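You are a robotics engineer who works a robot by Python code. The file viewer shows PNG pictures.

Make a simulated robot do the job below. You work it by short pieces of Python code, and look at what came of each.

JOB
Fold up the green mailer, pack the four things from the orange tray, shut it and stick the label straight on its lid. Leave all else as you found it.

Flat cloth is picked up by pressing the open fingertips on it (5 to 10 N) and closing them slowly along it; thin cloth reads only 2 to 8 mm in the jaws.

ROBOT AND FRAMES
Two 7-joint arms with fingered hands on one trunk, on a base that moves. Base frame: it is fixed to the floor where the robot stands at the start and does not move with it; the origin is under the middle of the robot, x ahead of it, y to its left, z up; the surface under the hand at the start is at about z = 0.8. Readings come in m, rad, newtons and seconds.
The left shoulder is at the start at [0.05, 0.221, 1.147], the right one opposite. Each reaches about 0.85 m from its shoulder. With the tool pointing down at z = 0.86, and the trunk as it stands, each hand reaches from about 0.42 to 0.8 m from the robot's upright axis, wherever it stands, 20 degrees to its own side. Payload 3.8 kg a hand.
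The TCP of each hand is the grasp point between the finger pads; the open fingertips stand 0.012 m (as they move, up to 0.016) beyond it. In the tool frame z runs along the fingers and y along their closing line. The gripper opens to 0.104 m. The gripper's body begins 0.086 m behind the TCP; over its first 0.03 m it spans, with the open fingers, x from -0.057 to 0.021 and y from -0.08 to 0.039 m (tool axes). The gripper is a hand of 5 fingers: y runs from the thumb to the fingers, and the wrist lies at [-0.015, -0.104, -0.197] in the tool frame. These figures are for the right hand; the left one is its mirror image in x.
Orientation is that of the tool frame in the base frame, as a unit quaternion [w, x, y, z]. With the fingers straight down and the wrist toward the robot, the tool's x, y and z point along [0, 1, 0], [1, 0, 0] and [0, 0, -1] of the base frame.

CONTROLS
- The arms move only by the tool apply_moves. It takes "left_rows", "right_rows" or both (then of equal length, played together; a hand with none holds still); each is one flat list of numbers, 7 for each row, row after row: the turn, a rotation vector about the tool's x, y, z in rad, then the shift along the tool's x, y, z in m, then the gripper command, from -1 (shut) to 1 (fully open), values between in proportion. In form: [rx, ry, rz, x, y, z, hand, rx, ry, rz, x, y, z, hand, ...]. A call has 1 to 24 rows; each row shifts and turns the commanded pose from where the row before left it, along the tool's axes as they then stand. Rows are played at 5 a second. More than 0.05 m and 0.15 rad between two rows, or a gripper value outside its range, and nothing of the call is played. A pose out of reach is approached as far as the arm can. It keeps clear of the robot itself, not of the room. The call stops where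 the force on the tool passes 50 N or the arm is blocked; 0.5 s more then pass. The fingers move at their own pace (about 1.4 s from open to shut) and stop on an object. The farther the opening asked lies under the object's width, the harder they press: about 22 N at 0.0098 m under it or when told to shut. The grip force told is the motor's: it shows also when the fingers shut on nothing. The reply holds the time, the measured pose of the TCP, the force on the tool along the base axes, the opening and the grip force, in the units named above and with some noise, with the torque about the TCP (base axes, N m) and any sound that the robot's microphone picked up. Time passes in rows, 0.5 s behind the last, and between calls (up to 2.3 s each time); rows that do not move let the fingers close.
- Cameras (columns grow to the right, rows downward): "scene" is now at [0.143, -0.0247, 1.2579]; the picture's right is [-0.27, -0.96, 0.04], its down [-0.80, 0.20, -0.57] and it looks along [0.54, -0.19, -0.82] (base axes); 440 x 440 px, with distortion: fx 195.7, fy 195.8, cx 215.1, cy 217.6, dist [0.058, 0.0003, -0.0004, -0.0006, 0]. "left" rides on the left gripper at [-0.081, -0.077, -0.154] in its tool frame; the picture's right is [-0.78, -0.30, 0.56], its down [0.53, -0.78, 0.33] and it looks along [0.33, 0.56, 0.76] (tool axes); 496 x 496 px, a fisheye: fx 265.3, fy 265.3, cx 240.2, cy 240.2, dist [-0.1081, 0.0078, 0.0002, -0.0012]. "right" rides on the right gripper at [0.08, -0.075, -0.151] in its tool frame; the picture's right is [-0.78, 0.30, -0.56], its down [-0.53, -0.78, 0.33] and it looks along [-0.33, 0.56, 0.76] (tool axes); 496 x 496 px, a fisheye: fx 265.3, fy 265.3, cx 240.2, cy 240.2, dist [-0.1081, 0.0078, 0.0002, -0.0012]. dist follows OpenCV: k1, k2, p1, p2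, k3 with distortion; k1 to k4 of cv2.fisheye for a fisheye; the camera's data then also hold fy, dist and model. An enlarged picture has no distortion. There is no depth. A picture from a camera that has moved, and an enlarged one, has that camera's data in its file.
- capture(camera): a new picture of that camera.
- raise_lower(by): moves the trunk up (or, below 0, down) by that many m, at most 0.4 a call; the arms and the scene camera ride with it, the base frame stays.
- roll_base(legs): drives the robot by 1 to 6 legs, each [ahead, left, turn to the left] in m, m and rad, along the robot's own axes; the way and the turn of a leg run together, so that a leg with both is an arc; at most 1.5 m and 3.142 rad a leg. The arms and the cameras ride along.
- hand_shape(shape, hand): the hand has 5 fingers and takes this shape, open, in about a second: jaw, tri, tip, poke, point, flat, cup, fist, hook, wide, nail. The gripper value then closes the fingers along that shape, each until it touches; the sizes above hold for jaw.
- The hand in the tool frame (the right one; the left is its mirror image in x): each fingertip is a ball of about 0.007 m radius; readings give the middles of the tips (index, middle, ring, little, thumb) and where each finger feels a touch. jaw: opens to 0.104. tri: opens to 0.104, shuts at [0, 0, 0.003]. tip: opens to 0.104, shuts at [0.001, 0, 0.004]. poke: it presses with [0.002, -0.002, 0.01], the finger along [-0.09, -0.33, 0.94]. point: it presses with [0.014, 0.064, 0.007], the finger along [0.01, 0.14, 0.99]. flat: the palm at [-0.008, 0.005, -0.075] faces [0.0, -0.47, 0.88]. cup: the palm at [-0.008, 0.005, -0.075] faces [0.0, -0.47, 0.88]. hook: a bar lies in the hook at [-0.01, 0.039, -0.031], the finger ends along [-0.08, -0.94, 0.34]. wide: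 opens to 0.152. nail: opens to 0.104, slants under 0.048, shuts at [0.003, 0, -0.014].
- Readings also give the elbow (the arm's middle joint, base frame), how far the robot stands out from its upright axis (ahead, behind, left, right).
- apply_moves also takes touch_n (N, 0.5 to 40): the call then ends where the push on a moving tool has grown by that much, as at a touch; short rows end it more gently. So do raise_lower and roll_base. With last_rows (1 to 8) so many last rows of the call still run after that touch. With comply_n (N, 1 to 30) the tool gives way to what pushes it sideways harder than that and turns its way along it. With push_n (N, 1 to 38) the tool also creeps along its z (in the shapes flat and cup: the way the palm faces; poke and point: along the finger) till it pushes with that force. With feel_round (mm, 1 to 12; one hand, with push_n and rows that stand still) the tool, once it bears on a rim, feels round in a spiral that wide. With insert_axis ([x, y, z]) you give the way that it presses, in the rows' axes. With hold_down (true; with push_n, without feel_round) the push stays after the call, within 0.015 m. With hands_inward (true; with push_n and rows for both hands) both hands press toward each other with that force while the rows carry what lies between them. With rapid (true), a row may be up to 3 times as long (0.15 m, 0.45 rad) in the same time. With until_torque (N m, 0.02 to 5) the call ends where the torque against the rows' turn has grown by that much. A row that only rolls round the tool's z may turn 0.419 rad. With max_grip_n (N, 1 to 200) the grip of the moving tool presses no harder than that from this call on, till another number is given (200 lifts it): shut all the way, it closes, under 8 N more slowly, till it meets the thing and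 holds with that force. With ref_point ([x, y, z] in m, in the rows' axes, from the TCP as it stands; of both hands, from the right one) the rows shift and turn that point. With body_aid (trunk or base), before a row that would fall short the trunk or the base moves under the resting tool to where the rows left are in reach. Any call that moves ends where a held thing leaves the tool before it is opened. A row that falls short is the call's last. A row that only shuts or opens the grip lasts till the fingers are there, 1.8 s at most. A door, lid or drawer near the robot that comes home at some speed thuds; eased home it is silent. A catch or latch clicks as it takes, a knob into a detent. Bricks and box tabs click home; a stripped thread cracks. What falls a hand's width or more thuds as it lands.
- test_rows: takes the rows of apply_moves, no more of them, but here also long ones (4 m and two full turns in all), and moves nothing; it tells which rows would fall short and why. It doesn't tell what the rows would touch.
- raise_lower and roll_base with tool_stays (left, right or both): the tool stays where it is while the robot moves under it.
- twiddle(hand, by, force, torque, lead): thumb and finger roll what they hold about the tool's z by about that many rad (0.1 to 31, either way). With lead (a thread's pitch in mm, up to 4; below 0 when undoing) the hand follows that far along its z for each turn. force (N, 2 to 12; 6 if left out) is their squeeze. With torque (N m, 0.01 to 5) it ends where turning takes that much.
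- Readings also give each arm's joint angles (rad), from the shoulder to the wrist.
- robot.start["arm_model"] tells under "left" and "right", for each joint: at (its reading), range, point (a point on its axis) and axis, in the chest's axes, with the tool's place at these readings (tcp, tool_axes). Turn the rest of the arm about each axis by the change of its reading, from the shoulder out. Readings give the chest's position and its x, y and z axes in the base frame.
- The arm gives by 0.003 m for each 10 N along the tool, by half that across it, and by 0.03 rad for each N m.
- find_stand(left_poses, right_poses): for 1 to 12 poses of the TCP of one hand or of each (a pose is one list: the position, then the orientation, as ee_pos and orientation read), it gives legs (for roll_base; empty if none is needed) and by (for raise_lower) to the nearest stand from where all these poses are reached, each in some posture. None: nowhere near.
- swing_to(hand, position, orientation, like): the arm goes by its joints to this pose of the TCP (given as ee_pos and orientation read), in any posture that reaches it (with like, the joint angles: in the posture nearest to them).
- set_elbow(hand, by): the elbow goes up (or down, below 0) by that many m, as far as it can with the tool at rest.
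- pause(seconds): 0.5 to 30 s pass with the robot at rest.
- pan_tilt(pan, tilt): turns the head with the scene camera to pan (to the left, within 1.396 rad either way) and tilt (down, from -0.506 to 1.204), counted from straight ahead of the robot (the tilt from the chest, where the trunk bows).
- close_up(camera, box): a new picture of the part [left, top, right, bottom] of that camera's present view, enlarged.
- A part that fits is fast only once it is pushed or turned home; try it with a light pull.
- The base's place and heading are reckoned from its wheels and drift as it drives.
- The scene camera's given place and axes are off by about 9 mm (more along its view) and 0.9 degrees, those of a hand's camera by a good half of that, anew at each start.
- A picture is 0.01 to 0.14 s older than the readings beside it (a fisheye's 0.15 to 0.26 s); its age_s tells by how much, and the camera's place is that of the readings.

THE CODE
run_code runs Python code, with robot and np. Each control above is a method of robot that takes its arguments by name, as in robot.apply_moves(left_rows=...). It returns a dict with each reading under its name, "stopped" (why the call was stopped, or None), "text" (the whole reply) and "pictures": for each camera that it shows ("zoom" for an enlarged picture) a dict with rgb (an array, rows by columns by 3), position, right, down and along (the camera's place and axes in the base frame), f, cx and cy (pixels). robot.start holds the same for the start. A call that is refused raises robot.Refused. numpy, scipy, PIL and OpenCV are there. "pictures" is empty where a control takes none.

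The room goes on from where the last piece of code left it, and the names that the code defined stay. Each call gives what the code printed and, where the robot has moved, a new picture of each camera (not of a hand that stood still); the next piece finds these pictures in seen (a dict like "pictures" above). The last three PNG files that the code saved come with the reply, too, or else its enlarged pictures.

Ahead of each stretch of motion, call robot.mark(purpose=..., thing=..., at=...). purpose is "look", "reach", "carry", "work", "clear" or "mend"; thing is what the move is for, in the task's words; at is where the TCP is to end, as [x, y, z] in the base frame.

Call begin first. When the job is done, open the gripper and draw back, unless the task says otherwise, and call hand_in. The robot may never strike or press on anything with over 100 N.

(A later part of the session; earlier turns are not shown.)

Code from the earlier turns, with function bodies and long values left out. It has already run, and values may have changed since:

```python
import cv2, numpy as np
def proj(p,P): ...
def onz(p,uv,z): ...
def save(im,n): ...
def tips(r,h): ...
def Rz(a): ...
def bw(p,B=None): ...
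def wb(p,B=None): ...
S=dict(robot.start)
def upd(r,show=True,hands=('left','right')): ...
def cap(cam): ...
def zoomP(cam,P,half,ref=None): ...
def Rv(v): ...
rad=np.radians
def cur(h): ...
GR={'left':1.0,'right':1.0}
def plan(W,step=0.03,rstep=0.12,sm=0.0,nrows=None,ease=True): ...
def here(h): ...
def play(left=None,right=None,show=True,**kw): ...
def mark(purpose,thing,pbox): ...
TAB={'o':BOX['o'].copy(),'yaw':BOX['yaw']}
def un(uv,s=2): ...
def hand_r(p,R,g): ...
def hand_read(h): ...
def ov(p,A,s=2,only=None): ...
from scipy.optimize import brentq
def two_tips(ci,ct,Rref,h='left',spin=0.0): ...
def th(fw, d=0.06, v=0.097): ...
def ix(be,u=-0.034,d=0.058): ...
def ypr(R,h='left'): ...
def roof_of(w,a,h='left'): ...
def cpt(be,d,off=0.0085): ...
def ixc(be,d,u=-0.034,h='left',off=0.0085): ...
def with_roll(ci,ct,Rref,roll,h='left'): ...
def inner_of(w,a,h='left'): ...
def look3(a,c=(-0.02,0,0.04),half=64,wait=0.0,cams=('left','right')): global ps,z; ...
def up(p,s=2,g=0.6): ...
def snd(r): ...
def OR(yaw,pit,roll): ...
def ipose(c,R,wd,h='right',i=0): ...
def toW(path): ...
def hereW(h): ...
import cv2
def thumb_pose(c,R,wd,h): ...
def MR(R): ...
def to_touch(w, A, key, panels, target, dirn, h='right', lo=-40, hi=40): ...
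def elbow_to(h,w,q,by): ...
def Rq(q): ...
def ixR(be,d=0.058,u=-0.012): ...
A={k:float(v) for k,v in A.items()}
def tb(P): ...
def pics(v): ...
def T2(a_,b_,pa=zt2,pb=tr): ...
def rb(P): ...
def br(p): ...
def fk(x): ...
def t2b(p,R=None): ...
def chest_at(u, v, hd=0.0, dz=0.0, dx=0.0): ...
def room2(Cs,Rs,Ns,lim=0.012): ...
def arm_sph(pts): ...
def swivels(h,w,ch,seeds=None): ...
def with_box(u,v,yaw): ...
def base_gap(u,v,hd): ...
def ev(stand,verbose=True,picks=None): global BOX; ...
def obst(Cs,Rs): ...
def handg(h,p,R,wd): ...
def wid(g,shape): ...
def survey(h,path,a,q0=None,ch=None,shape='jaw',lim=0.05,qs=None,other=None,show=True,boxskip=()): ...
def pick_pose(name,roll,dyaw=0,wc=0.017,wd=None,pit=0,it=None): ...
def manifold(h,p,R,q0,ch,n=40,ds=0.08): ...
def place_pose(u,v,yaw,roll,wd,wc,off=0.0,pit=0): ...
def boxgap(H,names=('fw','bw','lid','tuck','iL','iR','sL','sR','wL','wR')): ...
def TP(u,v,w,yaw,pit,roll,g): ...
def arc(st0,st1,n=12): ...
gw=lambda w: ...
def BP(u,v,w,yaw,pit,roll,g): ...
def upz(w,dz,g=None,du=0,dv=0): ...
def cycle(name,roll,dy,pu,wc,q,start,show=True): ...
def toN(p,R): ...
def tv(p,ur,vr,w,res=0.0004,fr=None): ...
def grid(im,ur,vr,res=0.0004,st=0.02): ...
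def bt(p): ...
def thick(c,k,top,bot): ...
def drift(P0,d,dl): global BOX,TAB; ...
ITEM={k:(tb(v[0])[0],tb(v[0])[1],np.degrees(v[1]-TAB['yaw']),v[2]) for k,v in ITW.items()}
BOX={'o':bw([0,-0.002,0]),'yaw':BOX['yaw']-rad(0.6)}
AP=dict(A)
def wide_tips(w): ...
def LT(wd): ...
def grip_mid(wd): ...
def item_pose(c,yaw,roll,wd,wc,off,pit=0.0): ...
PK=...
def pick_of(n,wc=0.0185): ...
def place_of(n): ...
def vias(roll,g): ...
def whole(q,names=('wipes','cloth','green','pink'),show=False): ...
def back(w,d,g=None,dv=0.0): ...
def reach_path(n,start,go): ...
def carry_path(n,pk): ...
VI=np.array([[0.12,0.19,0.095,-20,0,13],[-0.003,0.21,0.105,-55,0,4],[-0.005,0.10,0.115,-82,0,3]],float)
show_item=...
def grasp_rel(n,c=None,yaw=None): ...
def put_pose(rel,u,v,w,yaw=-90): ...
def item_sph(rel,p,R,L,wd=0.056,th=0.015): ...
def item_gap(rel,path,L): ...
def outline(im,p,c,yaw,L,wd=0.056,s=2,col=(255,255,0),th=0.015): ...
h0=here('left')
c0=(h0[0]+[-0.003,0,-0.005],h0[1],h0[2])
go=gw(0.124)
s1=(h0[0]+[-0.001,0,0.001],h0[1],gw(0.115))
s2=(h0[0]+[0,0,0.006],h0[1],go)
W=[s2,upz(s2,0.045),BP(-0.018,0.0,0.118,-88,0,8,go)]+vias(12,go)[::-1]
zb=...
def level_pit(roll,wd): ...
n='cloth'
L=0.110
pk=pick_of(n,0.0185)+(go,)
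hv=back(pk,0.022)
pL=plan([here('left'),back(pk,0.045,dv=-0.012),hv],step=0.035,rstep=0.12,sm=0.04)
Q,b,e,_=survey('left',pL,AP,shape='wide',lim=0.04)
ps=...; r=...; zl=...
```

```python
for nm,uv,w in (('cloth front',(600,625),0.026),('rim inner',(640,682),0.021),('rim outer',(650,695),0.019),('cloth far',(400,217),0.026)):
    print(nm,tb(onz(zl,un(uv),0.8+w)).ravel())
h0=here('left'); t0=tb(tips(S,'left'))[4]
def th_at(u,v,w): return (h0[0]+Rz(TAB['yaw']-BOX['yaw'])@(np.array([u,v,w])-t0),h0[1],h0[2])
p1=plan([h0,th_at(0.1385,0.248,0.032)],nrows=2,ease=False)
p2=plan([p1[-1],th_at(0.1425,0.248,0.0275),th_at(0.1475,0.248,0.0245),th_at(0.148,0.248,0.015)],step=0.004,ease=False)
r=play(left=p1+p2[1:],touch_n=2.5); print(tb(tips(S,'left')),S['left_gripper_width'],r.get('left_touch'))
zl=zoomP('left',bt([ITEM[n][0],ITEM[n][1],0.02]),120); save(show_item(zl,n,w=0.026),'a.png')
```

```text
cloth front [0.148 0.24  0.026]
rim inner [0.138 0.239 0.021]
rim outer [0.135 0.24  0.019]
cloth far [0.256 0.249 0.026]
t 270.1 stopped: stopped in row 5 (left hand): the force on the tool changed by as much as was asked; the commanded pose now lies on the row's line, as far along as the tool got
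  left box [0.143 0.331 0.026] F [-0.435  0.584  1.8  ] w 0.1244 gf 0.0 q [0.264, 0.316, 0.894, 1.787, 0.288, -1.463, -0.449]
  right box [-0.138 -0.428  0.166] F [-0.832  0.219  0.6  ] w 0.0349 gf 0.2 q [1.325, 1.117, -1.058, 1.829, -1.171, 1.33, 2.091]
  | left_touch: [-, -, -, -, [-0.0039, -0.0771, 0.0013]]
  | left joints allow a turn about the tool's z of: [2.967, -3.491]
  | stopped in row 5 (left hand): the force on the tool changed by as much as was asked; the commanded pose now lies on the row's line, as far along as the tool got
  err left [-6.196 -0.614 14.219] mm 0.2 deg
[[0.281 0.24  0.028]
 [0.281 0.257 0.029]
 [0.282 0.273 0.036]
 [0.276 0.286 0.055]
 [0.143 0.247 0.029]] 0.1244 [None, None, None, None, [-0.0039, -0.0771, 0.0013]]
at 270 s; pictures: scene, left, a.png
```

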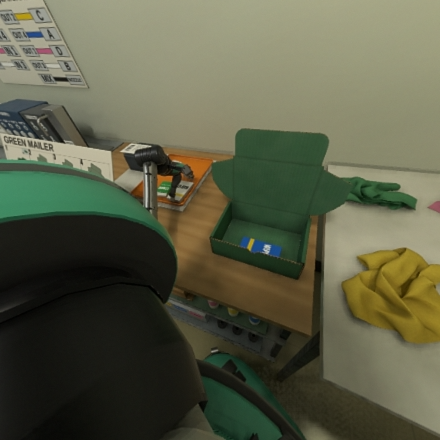

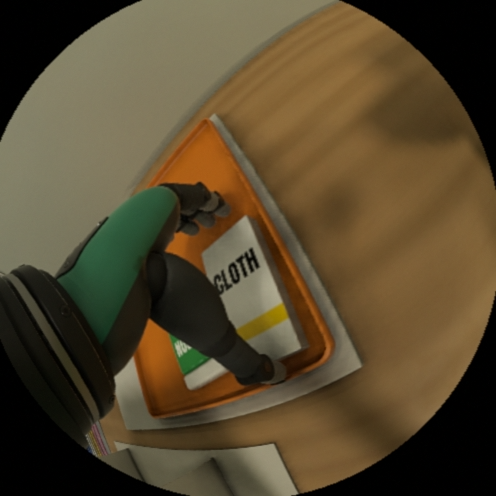

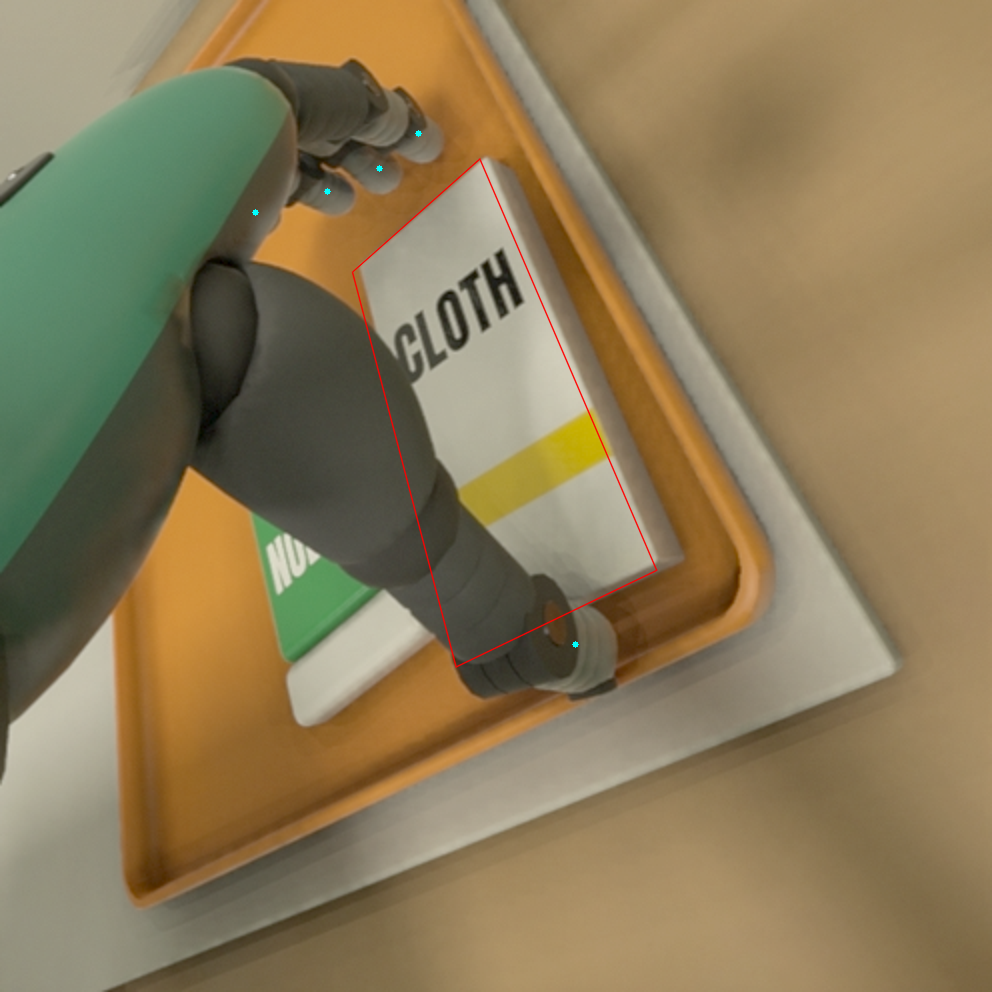

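```python
h0=here('left'); t0=tb(tips(S,'left'))[4]
p2=plan([h0,th_at(0.147,0.2475,0.029),th_at(0.150,0.248,0.026),th_at(0.151,0.248,0.014)],step=0.004,ease=False)
r=play(left=p2,touch_n=2.5); print(tb(tips(S,'left')),S['left_gripper_width'],r.get('left_touch'))
zl=zoomP('left',bt([ITEM[n][0],ITEM[n][1],0.02]),120); save(show_item(zl,n,w=0.026),'a.png')
```

```text
t 271.2 stopped: stopped in row 3 (left hand): the force on the tool changed by as much as was asked; the commanded pose now lies on the row's line, as far along as the tool got
  left box [0.146 0.331 0.026] F [-0.69  -0.155 -0.6  ] w 0.1244 gf 0.2 q [0.269, 0.321, 0.89, 1.773, 0.286, -1.456, -0.447]
  right box [-0.138 -0.428  0.167] F [-0.4   0.49 -0.1 ] w 0.0349 gf 0.1 q [1.325, 1.117, -1.058, 1.829, -1.171, 1.33, 2.091]
  | left joints allow a turn about the tool's z of: [2.443, -3.491]
  | stopped in row 3 (left hand): the force on the tool changed by as much as was asked; the commanded pose now lies on the row's line, as far along as the tool got
  err left [-4.703 -0.835 15.066] mm 0.2 deg
[[0.284 0.239 0.029]
 [0.284 0.256 0.029]
 [0.285 0.273 0.036]
 [0.279 0.285 0.055]
 [0.146 0.247 0.029]] 0.1244 None
at 271 s; pictures: scene, left, a.png
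```

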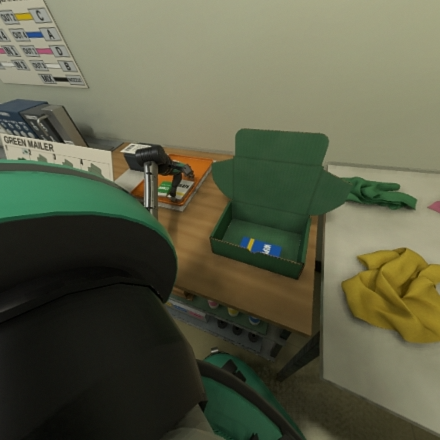

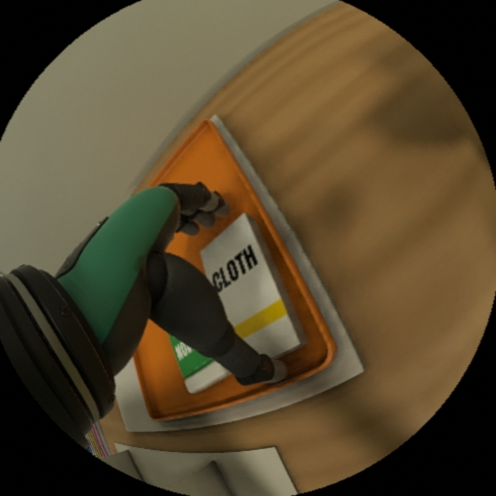

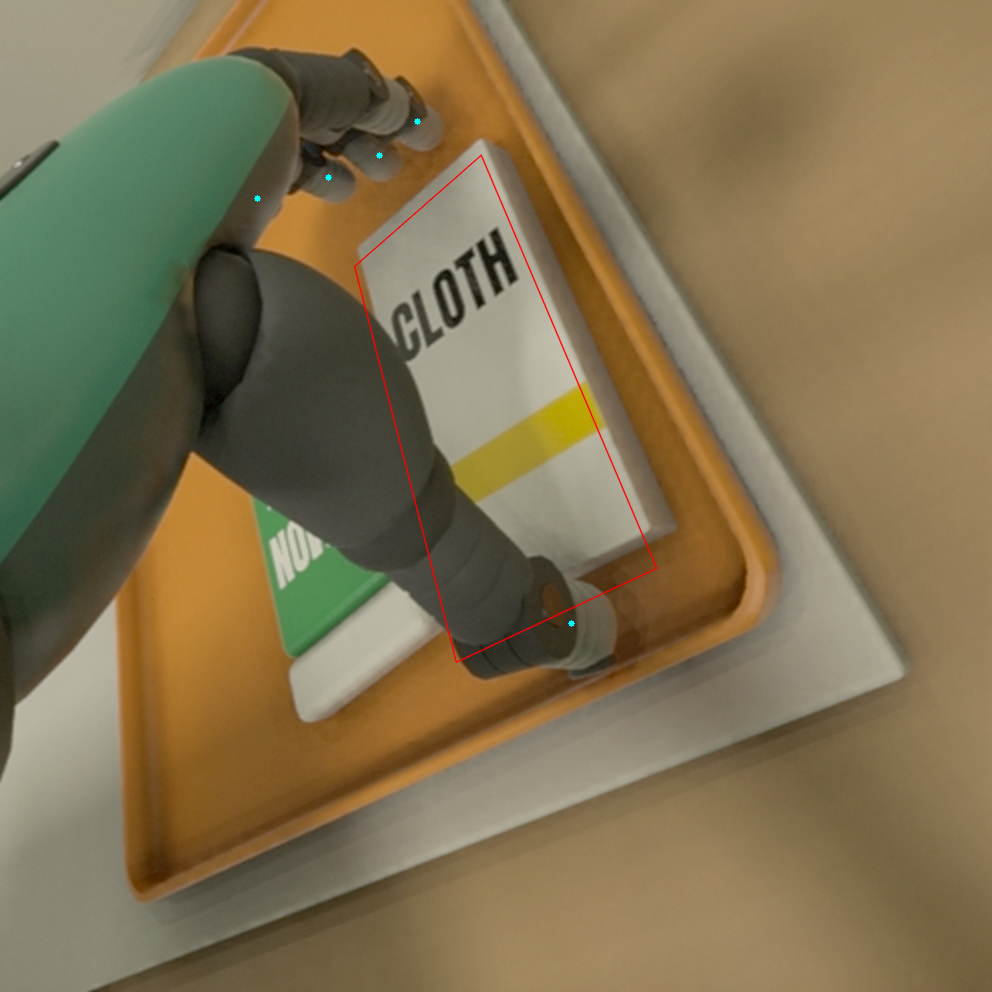

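```python
h0=here('left'); t0=tb(tips(S,'left'))[4]
p2=plan([h0,th_at(0.1505,0.248,0.0275),th_at(0.1515,0.2485,0.014)],step=0.004,ease=False)
r=play(left=p2,touch_n=3.0); print(tb(tips(S,'left')),S['left_gripper_width'],r.get('left_touch'))
zl=zoomP('left',bt([ITEM[n][0],ITEM[n][1],0.02]),120); save(show_item(zl,n,w=0.026),'a.png')
```

```text
t 272.8 stopped: stopped in row 5 (left hand): the force on the tool changed by as much as was asked; the commanded pose now lies on the row's line, as far along as the tool got
  left box [0.152 0.333 0.017] F [0.058 0.129 1.9  ] w 0.1246 gf 0.1 q [0.276, 0.326, 0.883, 1.737, 0.284, -1.424, -0.45]
  right box [-0.138 -0.428  0.166] F [ 0.693 -0.7    0.4  ] w 0.0349 gf 0.0 q [1.325, 1.117, -1.058, 1.829, -1.171, 1.33, 2.091]
  | left_touch: [[-0.0064, 0.0677, 0.0036], -, -, -, [-0.001, -0.0699, 0.0024]]
  | left joints allow a turn about the tool's z of: [2.094, -3.142]
  | stopped in row 5 (left hand): the force on the tool changed by as much as was asked; the commanded pose now lies on the row's line, as far along as the tool got
  err left [0.608 0.676 5.968] mm 0.0 deg
[[0.29  0.241 0.02 ]
 [0.29  0.258 0.021]
 [0.291 0.275 0.027]
 [0.285 0.287 0.046]
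 [0.151 0.249 0.02 ]] 0.1246 [[-0.0064, 0.0677, 0.0036], None, None, None, [-0.001, -0.0699, 0.0024]]
at 273 s; pictures: scene, left, a.png
```

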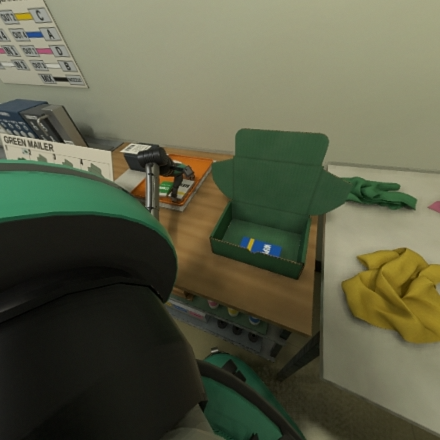

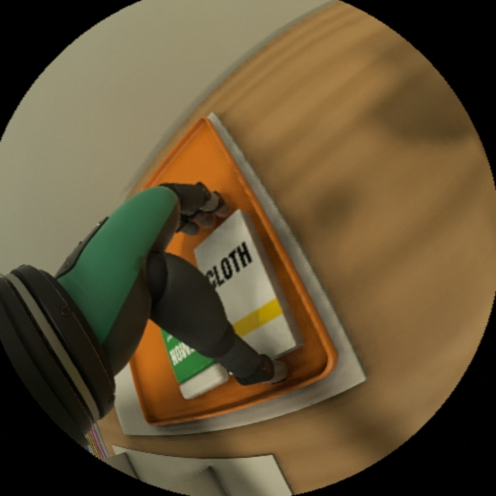

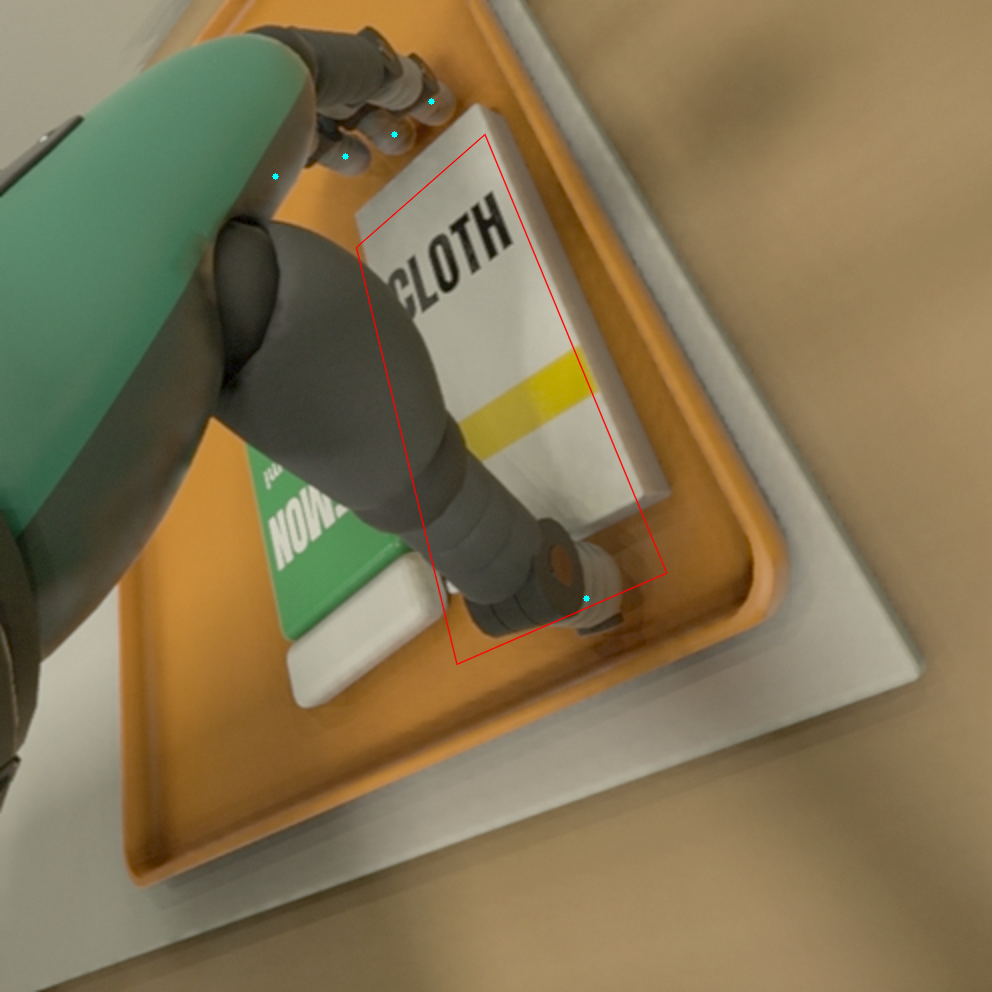

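```python
h0=here('left'); dT=Rz(TAB['yaw']-BOX['yaw'])
pk=(h0[0]+dT@[-0.003,0,0.0048],h0[1])
pL=[h0,(h0[0]+dT@[-0.002,0,0.0025],h0[1],gw(0.116)),pk+(gw(0.109),),pk+(gw(0.1035),),pk+(gw(0.1035),)]
r=play(left=pL,max_grip_n=10); snd(r); print(tb(tips(S,'left')),S['left_gripper_width'],S['left_fingertips'])
ITEM[n]=(0.2175,0.253,-0.4,0.11)
zl=zoomP('left',bt([ITEM[n][0],ITEM[n][1],0.02]),120); save(show_item(zl,n,w=0.027),'a.png')
```

```text
t 273.9 stopped: stopped in row 2 (left hand): the held thing left the tool; the commanded pose is now the measured one
  left box [0.148 0.333 0.02 ] F [-0.174 -0.387  0.9  ] w 0.1179 gf 5.6 q [0.271, 0.325, 0.888, 1.754, 0.288, -1.438, -0.45]
  right box [-0.138 -0.428  0.166] F [-0.142  0.374 -0.2  ] w 0.0349 gf 0.0 q [1.325, 1.117, -1.058, 1.829, -1.171, 1.33, 2.091]
  | left_touch: [-, [0.0075, 0.067, 0.0091], -, -, -]
  | left joints allow a turn about the tool's z of: [2.269, -3.316]
  | stopped in row 2 (left hand): the held thing left the tool; the commanded pose is now the measured one
  err left [-0.592 -0.452 -1.9  ] mm 0.0 deg
SOUND []
[[0.284 0.242 0.021]
 [0.282 0.258 0.02 ]
 [0.28  0.275 0.024]
 [0.275 0.287 0.044]
 [0.15  0.248 0.022]] 0.1179 [[-0.0057, 0.0664, -0.0019], [0.0106, 0.0639, 0.0014], [0.0282, 0.0624, -0.0006], [0.0421, 0.057, -0.0188], [-0.0002, -0.0672, -0.003]]
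at 274 s; pictures: scene, left, a.png
```

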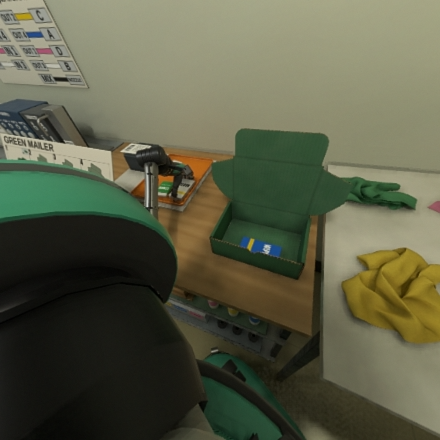

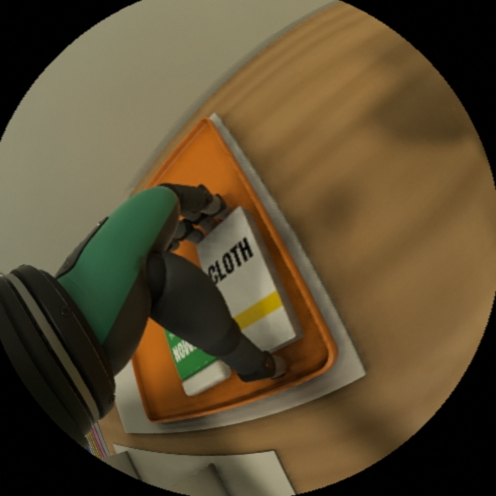

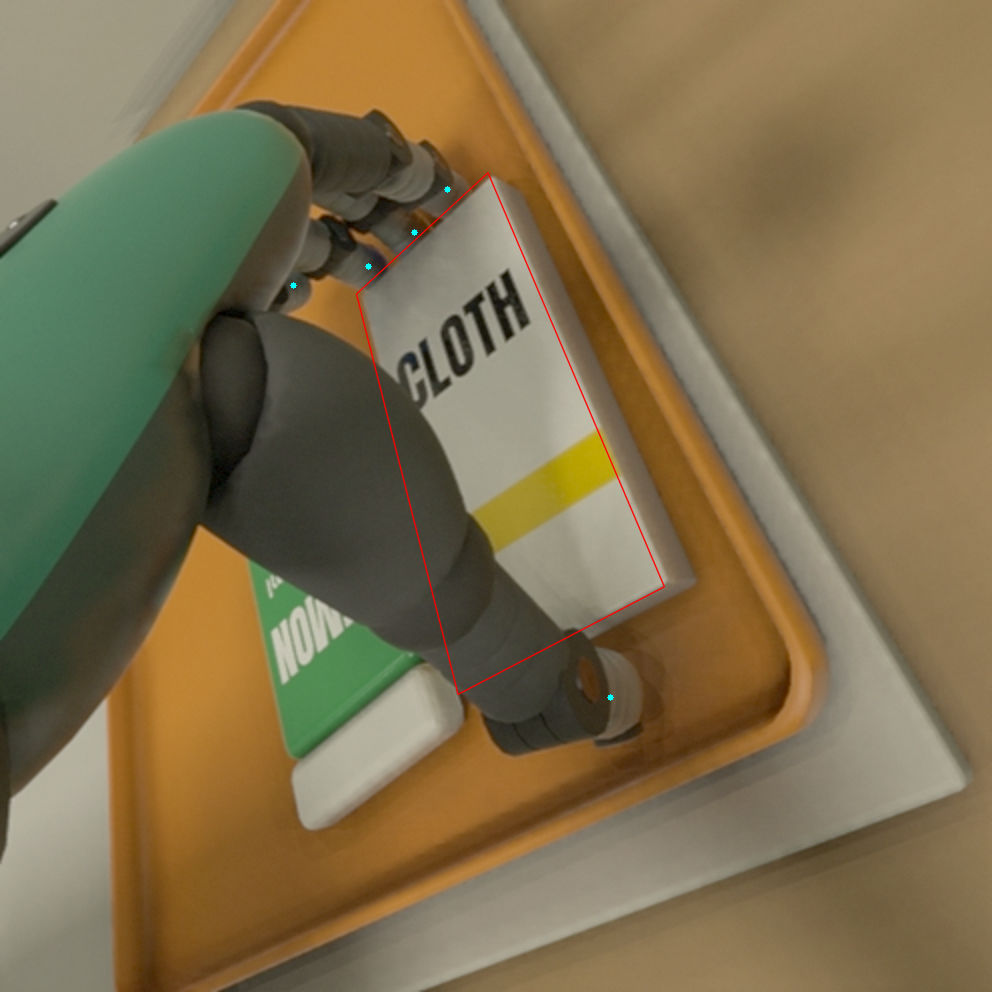

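```python
h0=here('left'); pk=(h0[0]+dT@[0.0,0,0.0028],h0[1])
pL=[h0,pk+(gw(0.112),),pk+(gw(0.1035),),pk+(gw(0.1035),),pk+(gw(0.1035),)]
r=play(left=pL,max_grip_n=10); snd(r); print(tb(tips(S,'left')),S['left_gripper_width'],S['left_fingertips'])
zl=zoomP('left',bt([ITEM[n][0],ITEM[n][1],0.02]),120); save(show_item(zl,n,w=0.027),'a.png')
```

```text
t 275.3 stopped: None
  left box [0.148 0.333 0.023] F [ 0.271 -0.432  0.2  ] w 0.1112 gf 10.5 q [0.271, 0.326, 0.888, 1.759, 0.288, -1.445, -0.447]
  right box [-0.138 -0.428  0.166] F [ 0.293 -0.21  -0.4  ] w 0.0349 gf 0.0 q [1.325, 1.117, -1.058, 1.829, -1.171, 1.33, 2.091]
  | left_mean force: [0.11, 0.11, 0.18]
  | left_touch: [[-0.0058, 0.0558, -0.0041], [0.0107, 0.0564, 0.002], [0.0279, 0.0566, 0.0001], -, [-0.0018, -0.0526, -0.0025]]
  | right_mean force: [-0.12, 0.03, -0.42]
  | left joints allow a turn about the tool's z of: [2.269, -3.316]
  err left [-0.458  0.361  0.2  ] mm 0.0 deg
SOUND []
[[0.279 0.242 0.022]
 [0.279 0.259 0.023]
 [0.278 0.276 0.027]
 [0.272 0.288 0.046]
 [0.158 0.248 0.021]] 0.1112 [[-0.0056, 0.0615, 0.0006], [0.0113, 0.0618, 0.0021], [0.0283, 0.061, -0.0001], [0.0429, 0.0549, -0.0179], [-0.0007, -0.0587, 0.0007]]
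at 275 s; pictures: scene, left, a.png
```

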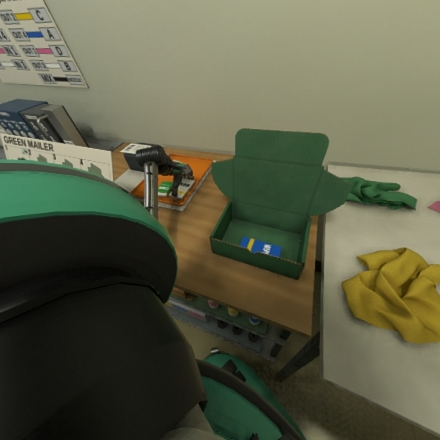

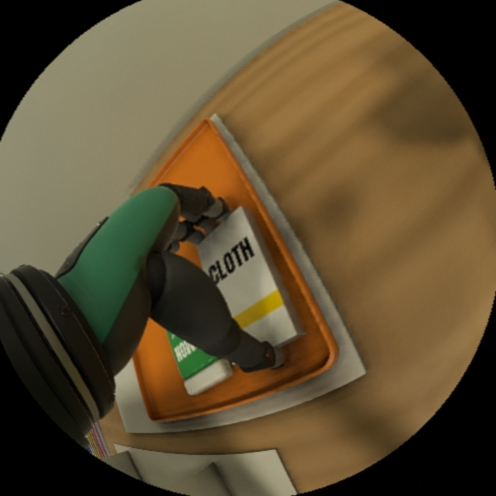

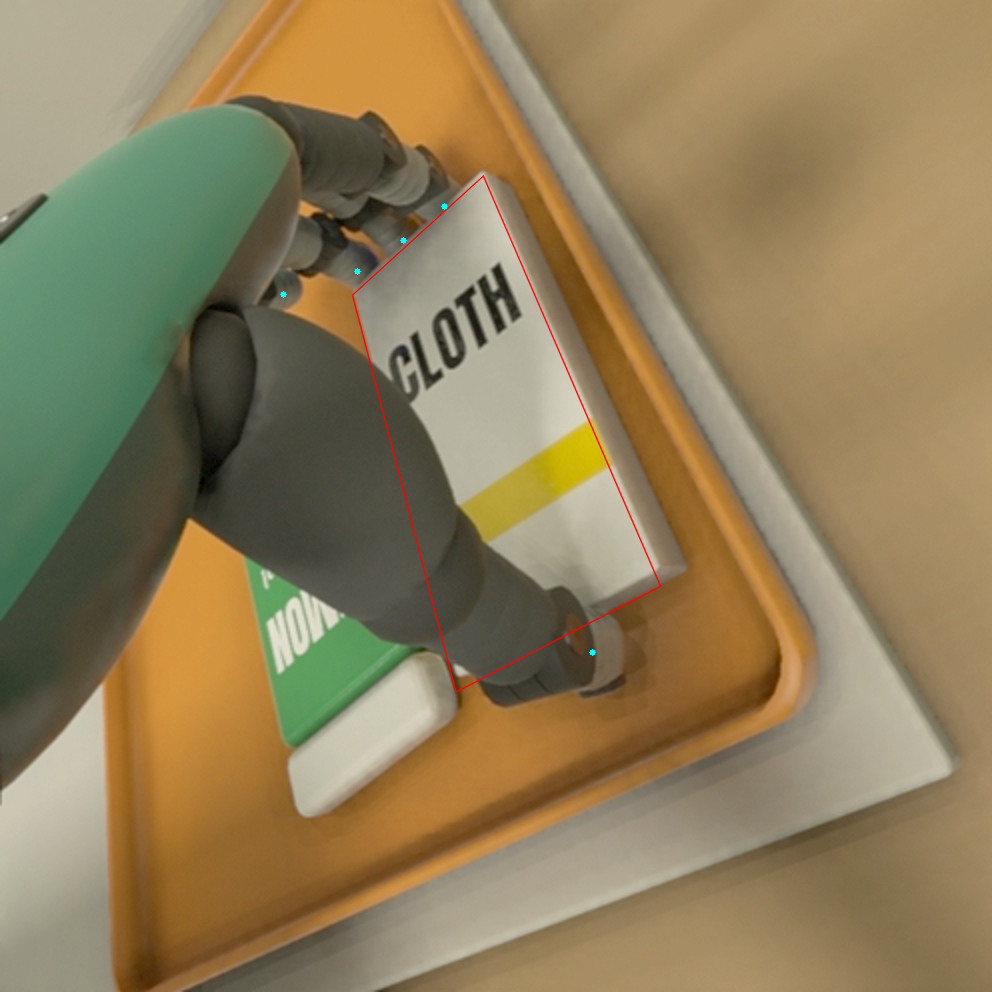

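```python
FL_=0.013
rel=grasp_rel('cloth',(0.2187,0.253)); g=GR['left']
pl=put_pose(rel,0.033,-0.004,0.0)+(g,); h0=here('left')
VI[0]=[0.125,0.19,0.095,-18,0,10]
W=[h0,upz(h0,0.02),upz(h0,0.045,dv=-0.015)]+vias(7,g)+[BP(0.015,-0.002,0.118,-88,0,7,g),upz(pl,0.06),upz(pl,0.01)]
pL=plan(W,step=0.04,rstep=0.13,sm=0.05)
Q,b,e,mg=survey('left',pL,AP,shape='wide',lim=0.035,boxskip=('base',)); item_gap(rel,pL,0.11)
if min(b[k][0] for k in ('card/a','wL/h','sL/h'))>0.012 and min(b[k][0] for k in ('bw/h','lid/h'))>0.004:
    mark('carry','cloth',pl[0])
    r=play(left=pL); snd(r); print(tb(S['left_elbow']))
    ps={c:cap(c) for c in ('scene','left')}
    zl=zoomP('left',bw([0.0,0,0.03]),140,ps['left']); save(outline(ov(zl,A),zl,[0.033,-0.004,0.01],-90,0.11),'a.png')
    zb=zoomP('scene',bw([0.0,0,0.05]),60,ps['scene']); save(outline(ov(zb,A),zb,[0.033,-0.004,0.01],-90,0.11),'b.png')
```

```text
n 18 ikerr 0.1 margins [1.2  0.65 1.57 0.25 1.69 0.   1.98] qend [ 0.12  0.37  0.25  2.06  0.97 -1.67 -1.03] elbow [-0.187  0.122  0.077]
    bw:little 1@18 lid:little 3@17 bench:index 6@18 sL:index 19@10 wL:little 20@10 oL:index 20@10 iL:middle 20@11 ebL:index 27@10 iR:middle 31@18 lid:forearm 31@18 wL:forearm 31@18 tuck:forearm 32@18 sR:middle 33@17 tuck:palm 33@16 ebR:middle 34@17 card:forearm 34@3 bench:elbow 35@0
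   item: bw 14@18 iL 22@11 oL 23@11 sL 21@11 wL 33@10 lid 21@16
at 275 s; pictures: none, as the robot has not moved
```

```python
def tilt_about(w,pt,ax,deg):
    Rr=Rv(np.array(ax,float)*rad(deg)); return (np.array(pt)+Rr@(w[0]-np.array(pt)),Rr@w[1],w[2])
pl=tilt_about(put_pose(rel,0.033,-0.004,0.0)+(g,),[0.005,0,0],[0,-1,0],8); print(ypr(pl[1]))
W=[h0,upz(h0,0.02),upz(h0,0.045,dv=-0.015)]+vias(7,g)+[BP(0.015,-0.002,0.118,-88,0,10,g),upz(pl,0.06),upz(pl,0.02)]
pL=plan(W,step=0.04,rstep=0.13,sm=0.05)
Q,b,e,mg=survey('left',pL+[pl],AP,shape='wide',lim=0.035,boxskip=('base',)); item_gap(rel,pL,0.11)
if min(b[k][0] for k in ('card/a','wL/h','sL/h'))>0.012 and min(b[k][0] for k in ('bw/h','lid/h'))>0.004:
    mark('carry','cloth',pl[0])
    r=play(left=pL); snd(r); print(tb(S['left_elbow']))
    ps={c:cap(c) for c in ('scene','left')}
    def out_rel(im,p,rel,L,wd=0.056,s=2):
        P=item_sph(rel,*cur('left'),L,wd).reshape(7,3,2,3)[:,:,1]; Q=np.vstack([P[:,0],P[-1],P[::-1,2],P[0,::-1]]); uv=(proj(p,bw(Q))+0.5)*s-0.5
        cv2.polylines(im,[np.round(uv*8).astype(np.int32)],True,(255,255,0),1,cv2.LINE_AA,3); return im
    zl=zoomP('left',bw([0.0,0,0.03]),140,ps['left']); save(out_rel(ov(zl,A),zl,rel,0.11),'a.png')
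    zb=zoomP('scene',bw([0.0,0,0.05]),60,ps['scene']); save(out_rel(ov(zb,A),zb,rel,0.11),'b.png')
```

```text
(np.float64(-90.3), np.float64(0.6), np.float64(15.3))
  n 19 ikerr 0.2 margins [1.17 0.65 1.57 0.25 1.69 0.   1.89] qend [ 0.02  0.34  0.26  2.15  0.9  -1.55 -1.11] elbow [-0.217  0.126  0.072]
    bench:index -2@19 bw:little 6@19 lid:little 9@17 sL:middle 18@11 iL:middle 18@11 wL:little 19@10 oL:middle 21@11 ebL:middle 24@11 iR:middle 31@19 sR:middle 32@17 ebR:middle 34@19 card:forearm 34@3 bench:elbow 35@0
   item: bw 16@18 iL 23@11 oL 22@11 sL 21@11 wL 33@10 lid 23@16
t 279.4 stopped: None
  left box [ 0.028 -0.002  0.032] F [ 0.142 -0.374 -0.2  ] w 0.097 gf 9.0 q [-0.042, 0.717, 0.157, 2.169, 1.115, -1.309, -0.901]
  right box [-0.138 -0.428  0.166] F [ 0.387 -0.174 -0.1  ] w 0.0349 gf 0.1 q [1.323, 1.117, -1.059, 1.827, -1.171, 1.328, 2.087]
  | left_touch: [[-0.0056, 0.0549, -0.0003], [0.0106, 0.0545, 0.0031], [0.0271, 0.0546, 0.0001], -, [-0.0001, -0.0539, -0.0036]]
  | left joints allow a turn about the tool's z of: [3.142, -1.571]
  err left [ 0.709  0.161 -0.876] mm 0.2 deg
SOUND []
[-0.185  0.214  0.128]
at 279 s; pictures: scene, left, a.png, b.png
```

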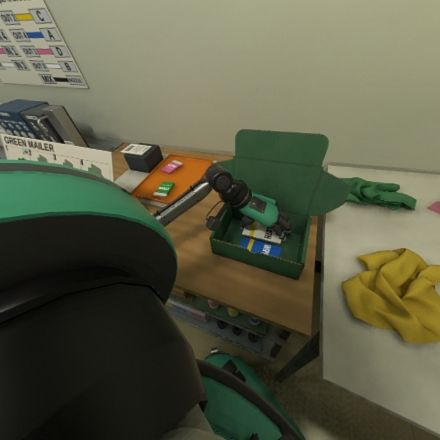

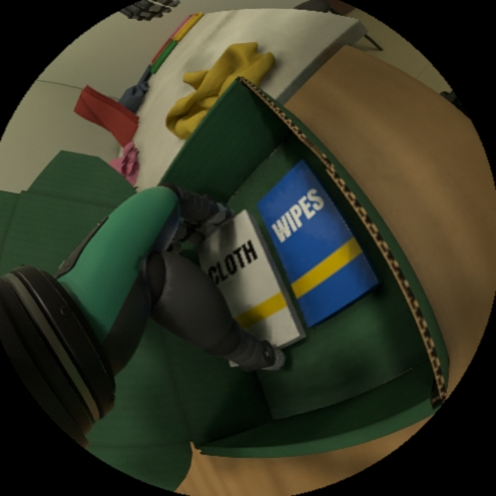

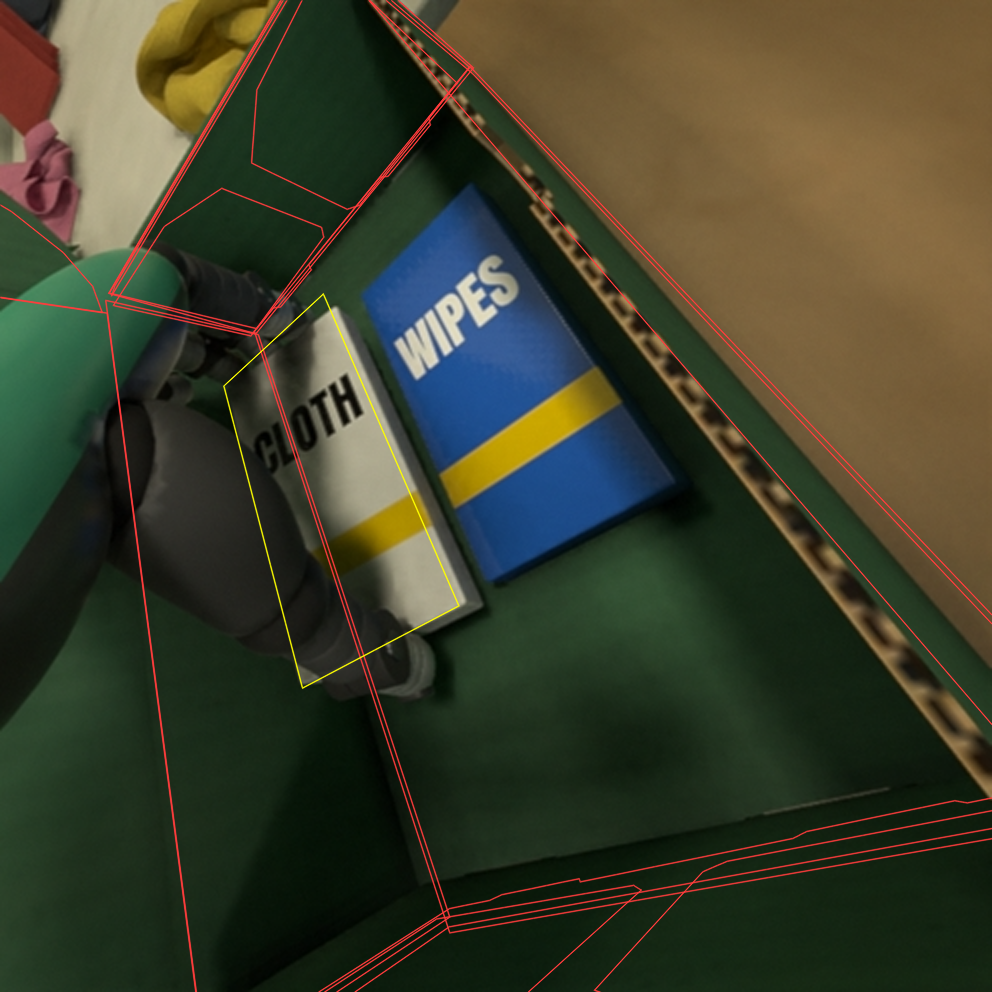

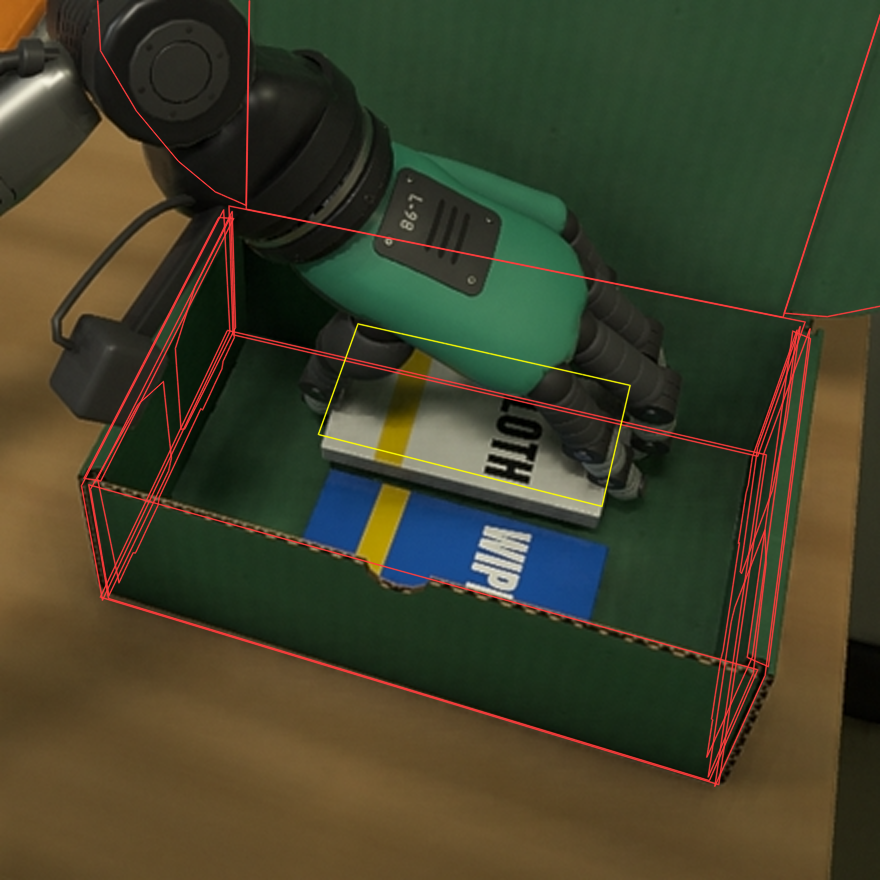

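```python
for uv in ((362,297),(492,582),(472,183),(682,478)): print(wb(onz(zl,un(uv),0.815)).ravel())
for uv in ((482,605),(342,310)): print('cloth',wb(onz(zl,un(uv),0.817)).ravel())
h0=here('left')
r=play(left=plan([h0,upz(h0,-0.024,du=0.0005)],step=0.005,ease=False),touch_n=2.5); print(wb(tips(S,'left')))
zb=zoomP('scene',bw([0.0,0,0.03]),45); save(up(zb),'b.png')
```

```text
[ 0.001 -0.062  0.015]
[0.004 0.046 0.015]
[-0.054 -0.06   0.015]
[-0.051  0.047  0.015]
cloth [0.009 0.05  0.017]
cloth [ 0.01  -0.063  0.017]
t 280.9 stopped: stopped in row 5 (left hand): the force on the tool changed by as much as was asked; the commanded pose now lies on the row's line, as far along as the tool got
  left box [ 0.029 -0.     0.02 ] F [0.487 1.254 1.   ] w 0.0974 gf 5.5 q [-0.056, 0.709, 0.147, 2.15, 1.105, -1.281, -0.925]
  right box [-0.138 -0.428  0.166] F [-0.055 -0.983  0.4  ] w 0.0349 gf 0.0 q [1.323, 1.117, -1.059, 1.827, -1.171, 1.328, 2.087]
  | left_touch: [[-0.0072, 0.0568, 0.0026], [0.0102, 0.056, 0.0076], -, -, [-0.0013, -0.0528, 0.0004]]
  | left joints allow a turn about the tool's z of: [3.142, -1.396]
  | stopped in row 5 (left hand): the force on the tool changed by as much as was asked; the commanded pose now lies on the row's line, as far along as the tool got
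  err left [ 0.967  2.054 12.5  ] mm 0.1 deg
[[ 0.023 -0.061  0.017]
 [ 0.04  -0.061  0.021]
 [ 0.055 -0.058  0.028]
 [ 0.066 -0.054  0.049]
 [ 0.03   0.059  0.019]]
at 281 s; pictures: scene, left, b.png
```

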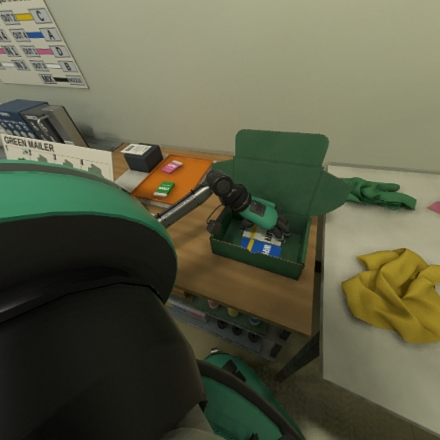

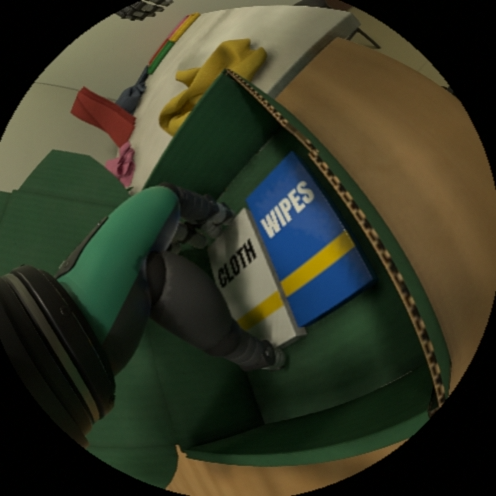

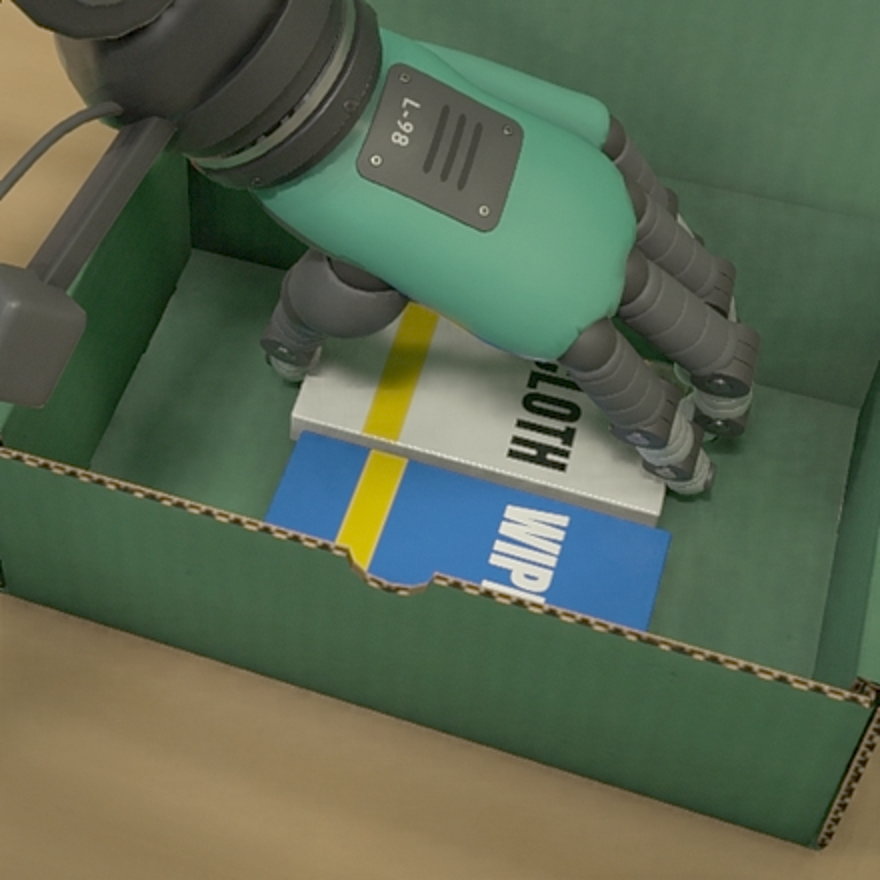

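```python
h0=here('left'); go=gw(0.12); g2=gw(0.100)
s1=(h0[0]+[0,0,-0.001],h0[1],gw(0.114)); s2=(h0[0]+[0,0,0.003],h0[1],go)
VI[0]=[0.125,0.19,0.09,-12,0,16]
W=[s2,upz(s2,0.045,du=-0.003),BP(0.012,0.0,0.118,-88,0,10,go)]+vias(12,g2)[::-1]
pL=[h0,s1,s2]+plan(W,step=0.04,rstep=0.13,sm=0.05)[1:]
Q,b,e,mg=survey('left',pL,AP,shape='wide',lim=0.035,boxskip=('base',))
if min(b[k][0] for k in ('card/a','wL/h','sL/h'))>0.01:
    mark('clear','cloth',W[-1][0])
    r=play(left=pL); snd(r); print(tb(S['left_elbow']))
    ps={c:cap(c) for c in ('scene','left')}
    zb=zoomP('scene',bw([0.0,0,0.04]),60,ps['scene']); save(outline(ov(zb,A),zb,[0.035,-0.004,0],-90,0.108),'a.png')
    zs=zoomP('scene',bt([0.25,0.33,0.02]),30,ps['scene']); save(show_item(zs,'pink',show_item(zs,'green',w=0.024),w=0.024),'b.png')
```

```text
n 18 ikerr 0.0 margins [0.81 0.9  1.58 0.22 1.45 0.33 2.07] qend [-0.31  0.51  0.86  2.28  0.6  -1.49 -0.14] elbow [-0.268  0.214  0.12 ]
    bw:little 5@0 bench:index 6@0 lid:little 8@3 sL:index 18@10 oL:index 19@10 iL:index 19@10 wL:little 20@11 ebL:middle 25@10 iR:middle 27@2 sR:middle 29@3 ebR:middle 30@2 oR:middle 33@2 wR:little 35@3
t 284.8 stopped: None
  left box [0.053 0.273 0.088] F [-0.703  0.161 -1.3  ] w 0.0947 gf 0.0 q [-0.298, 0.497, 0.85, 2.29, 0.592, -1.503, -0.145]
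  right box [-0.138 -0.428  0.166] F [ 0.097 -0.819  0.4  ] w 0.0349 gf 0.1 q [1.321, 1.117, -1.061, 1.827, -1.173, 1.326, 2.087]
  | left joints allow a turn about the tool's z of: [2.443, -4.189]
  err left [-1.991 -2.601 -1.9  ] mm 0.4 deg
SOUND []
[-0.268  0.21   0.119]
at 285 s; pictures: scene, left, a.png, b.png
```

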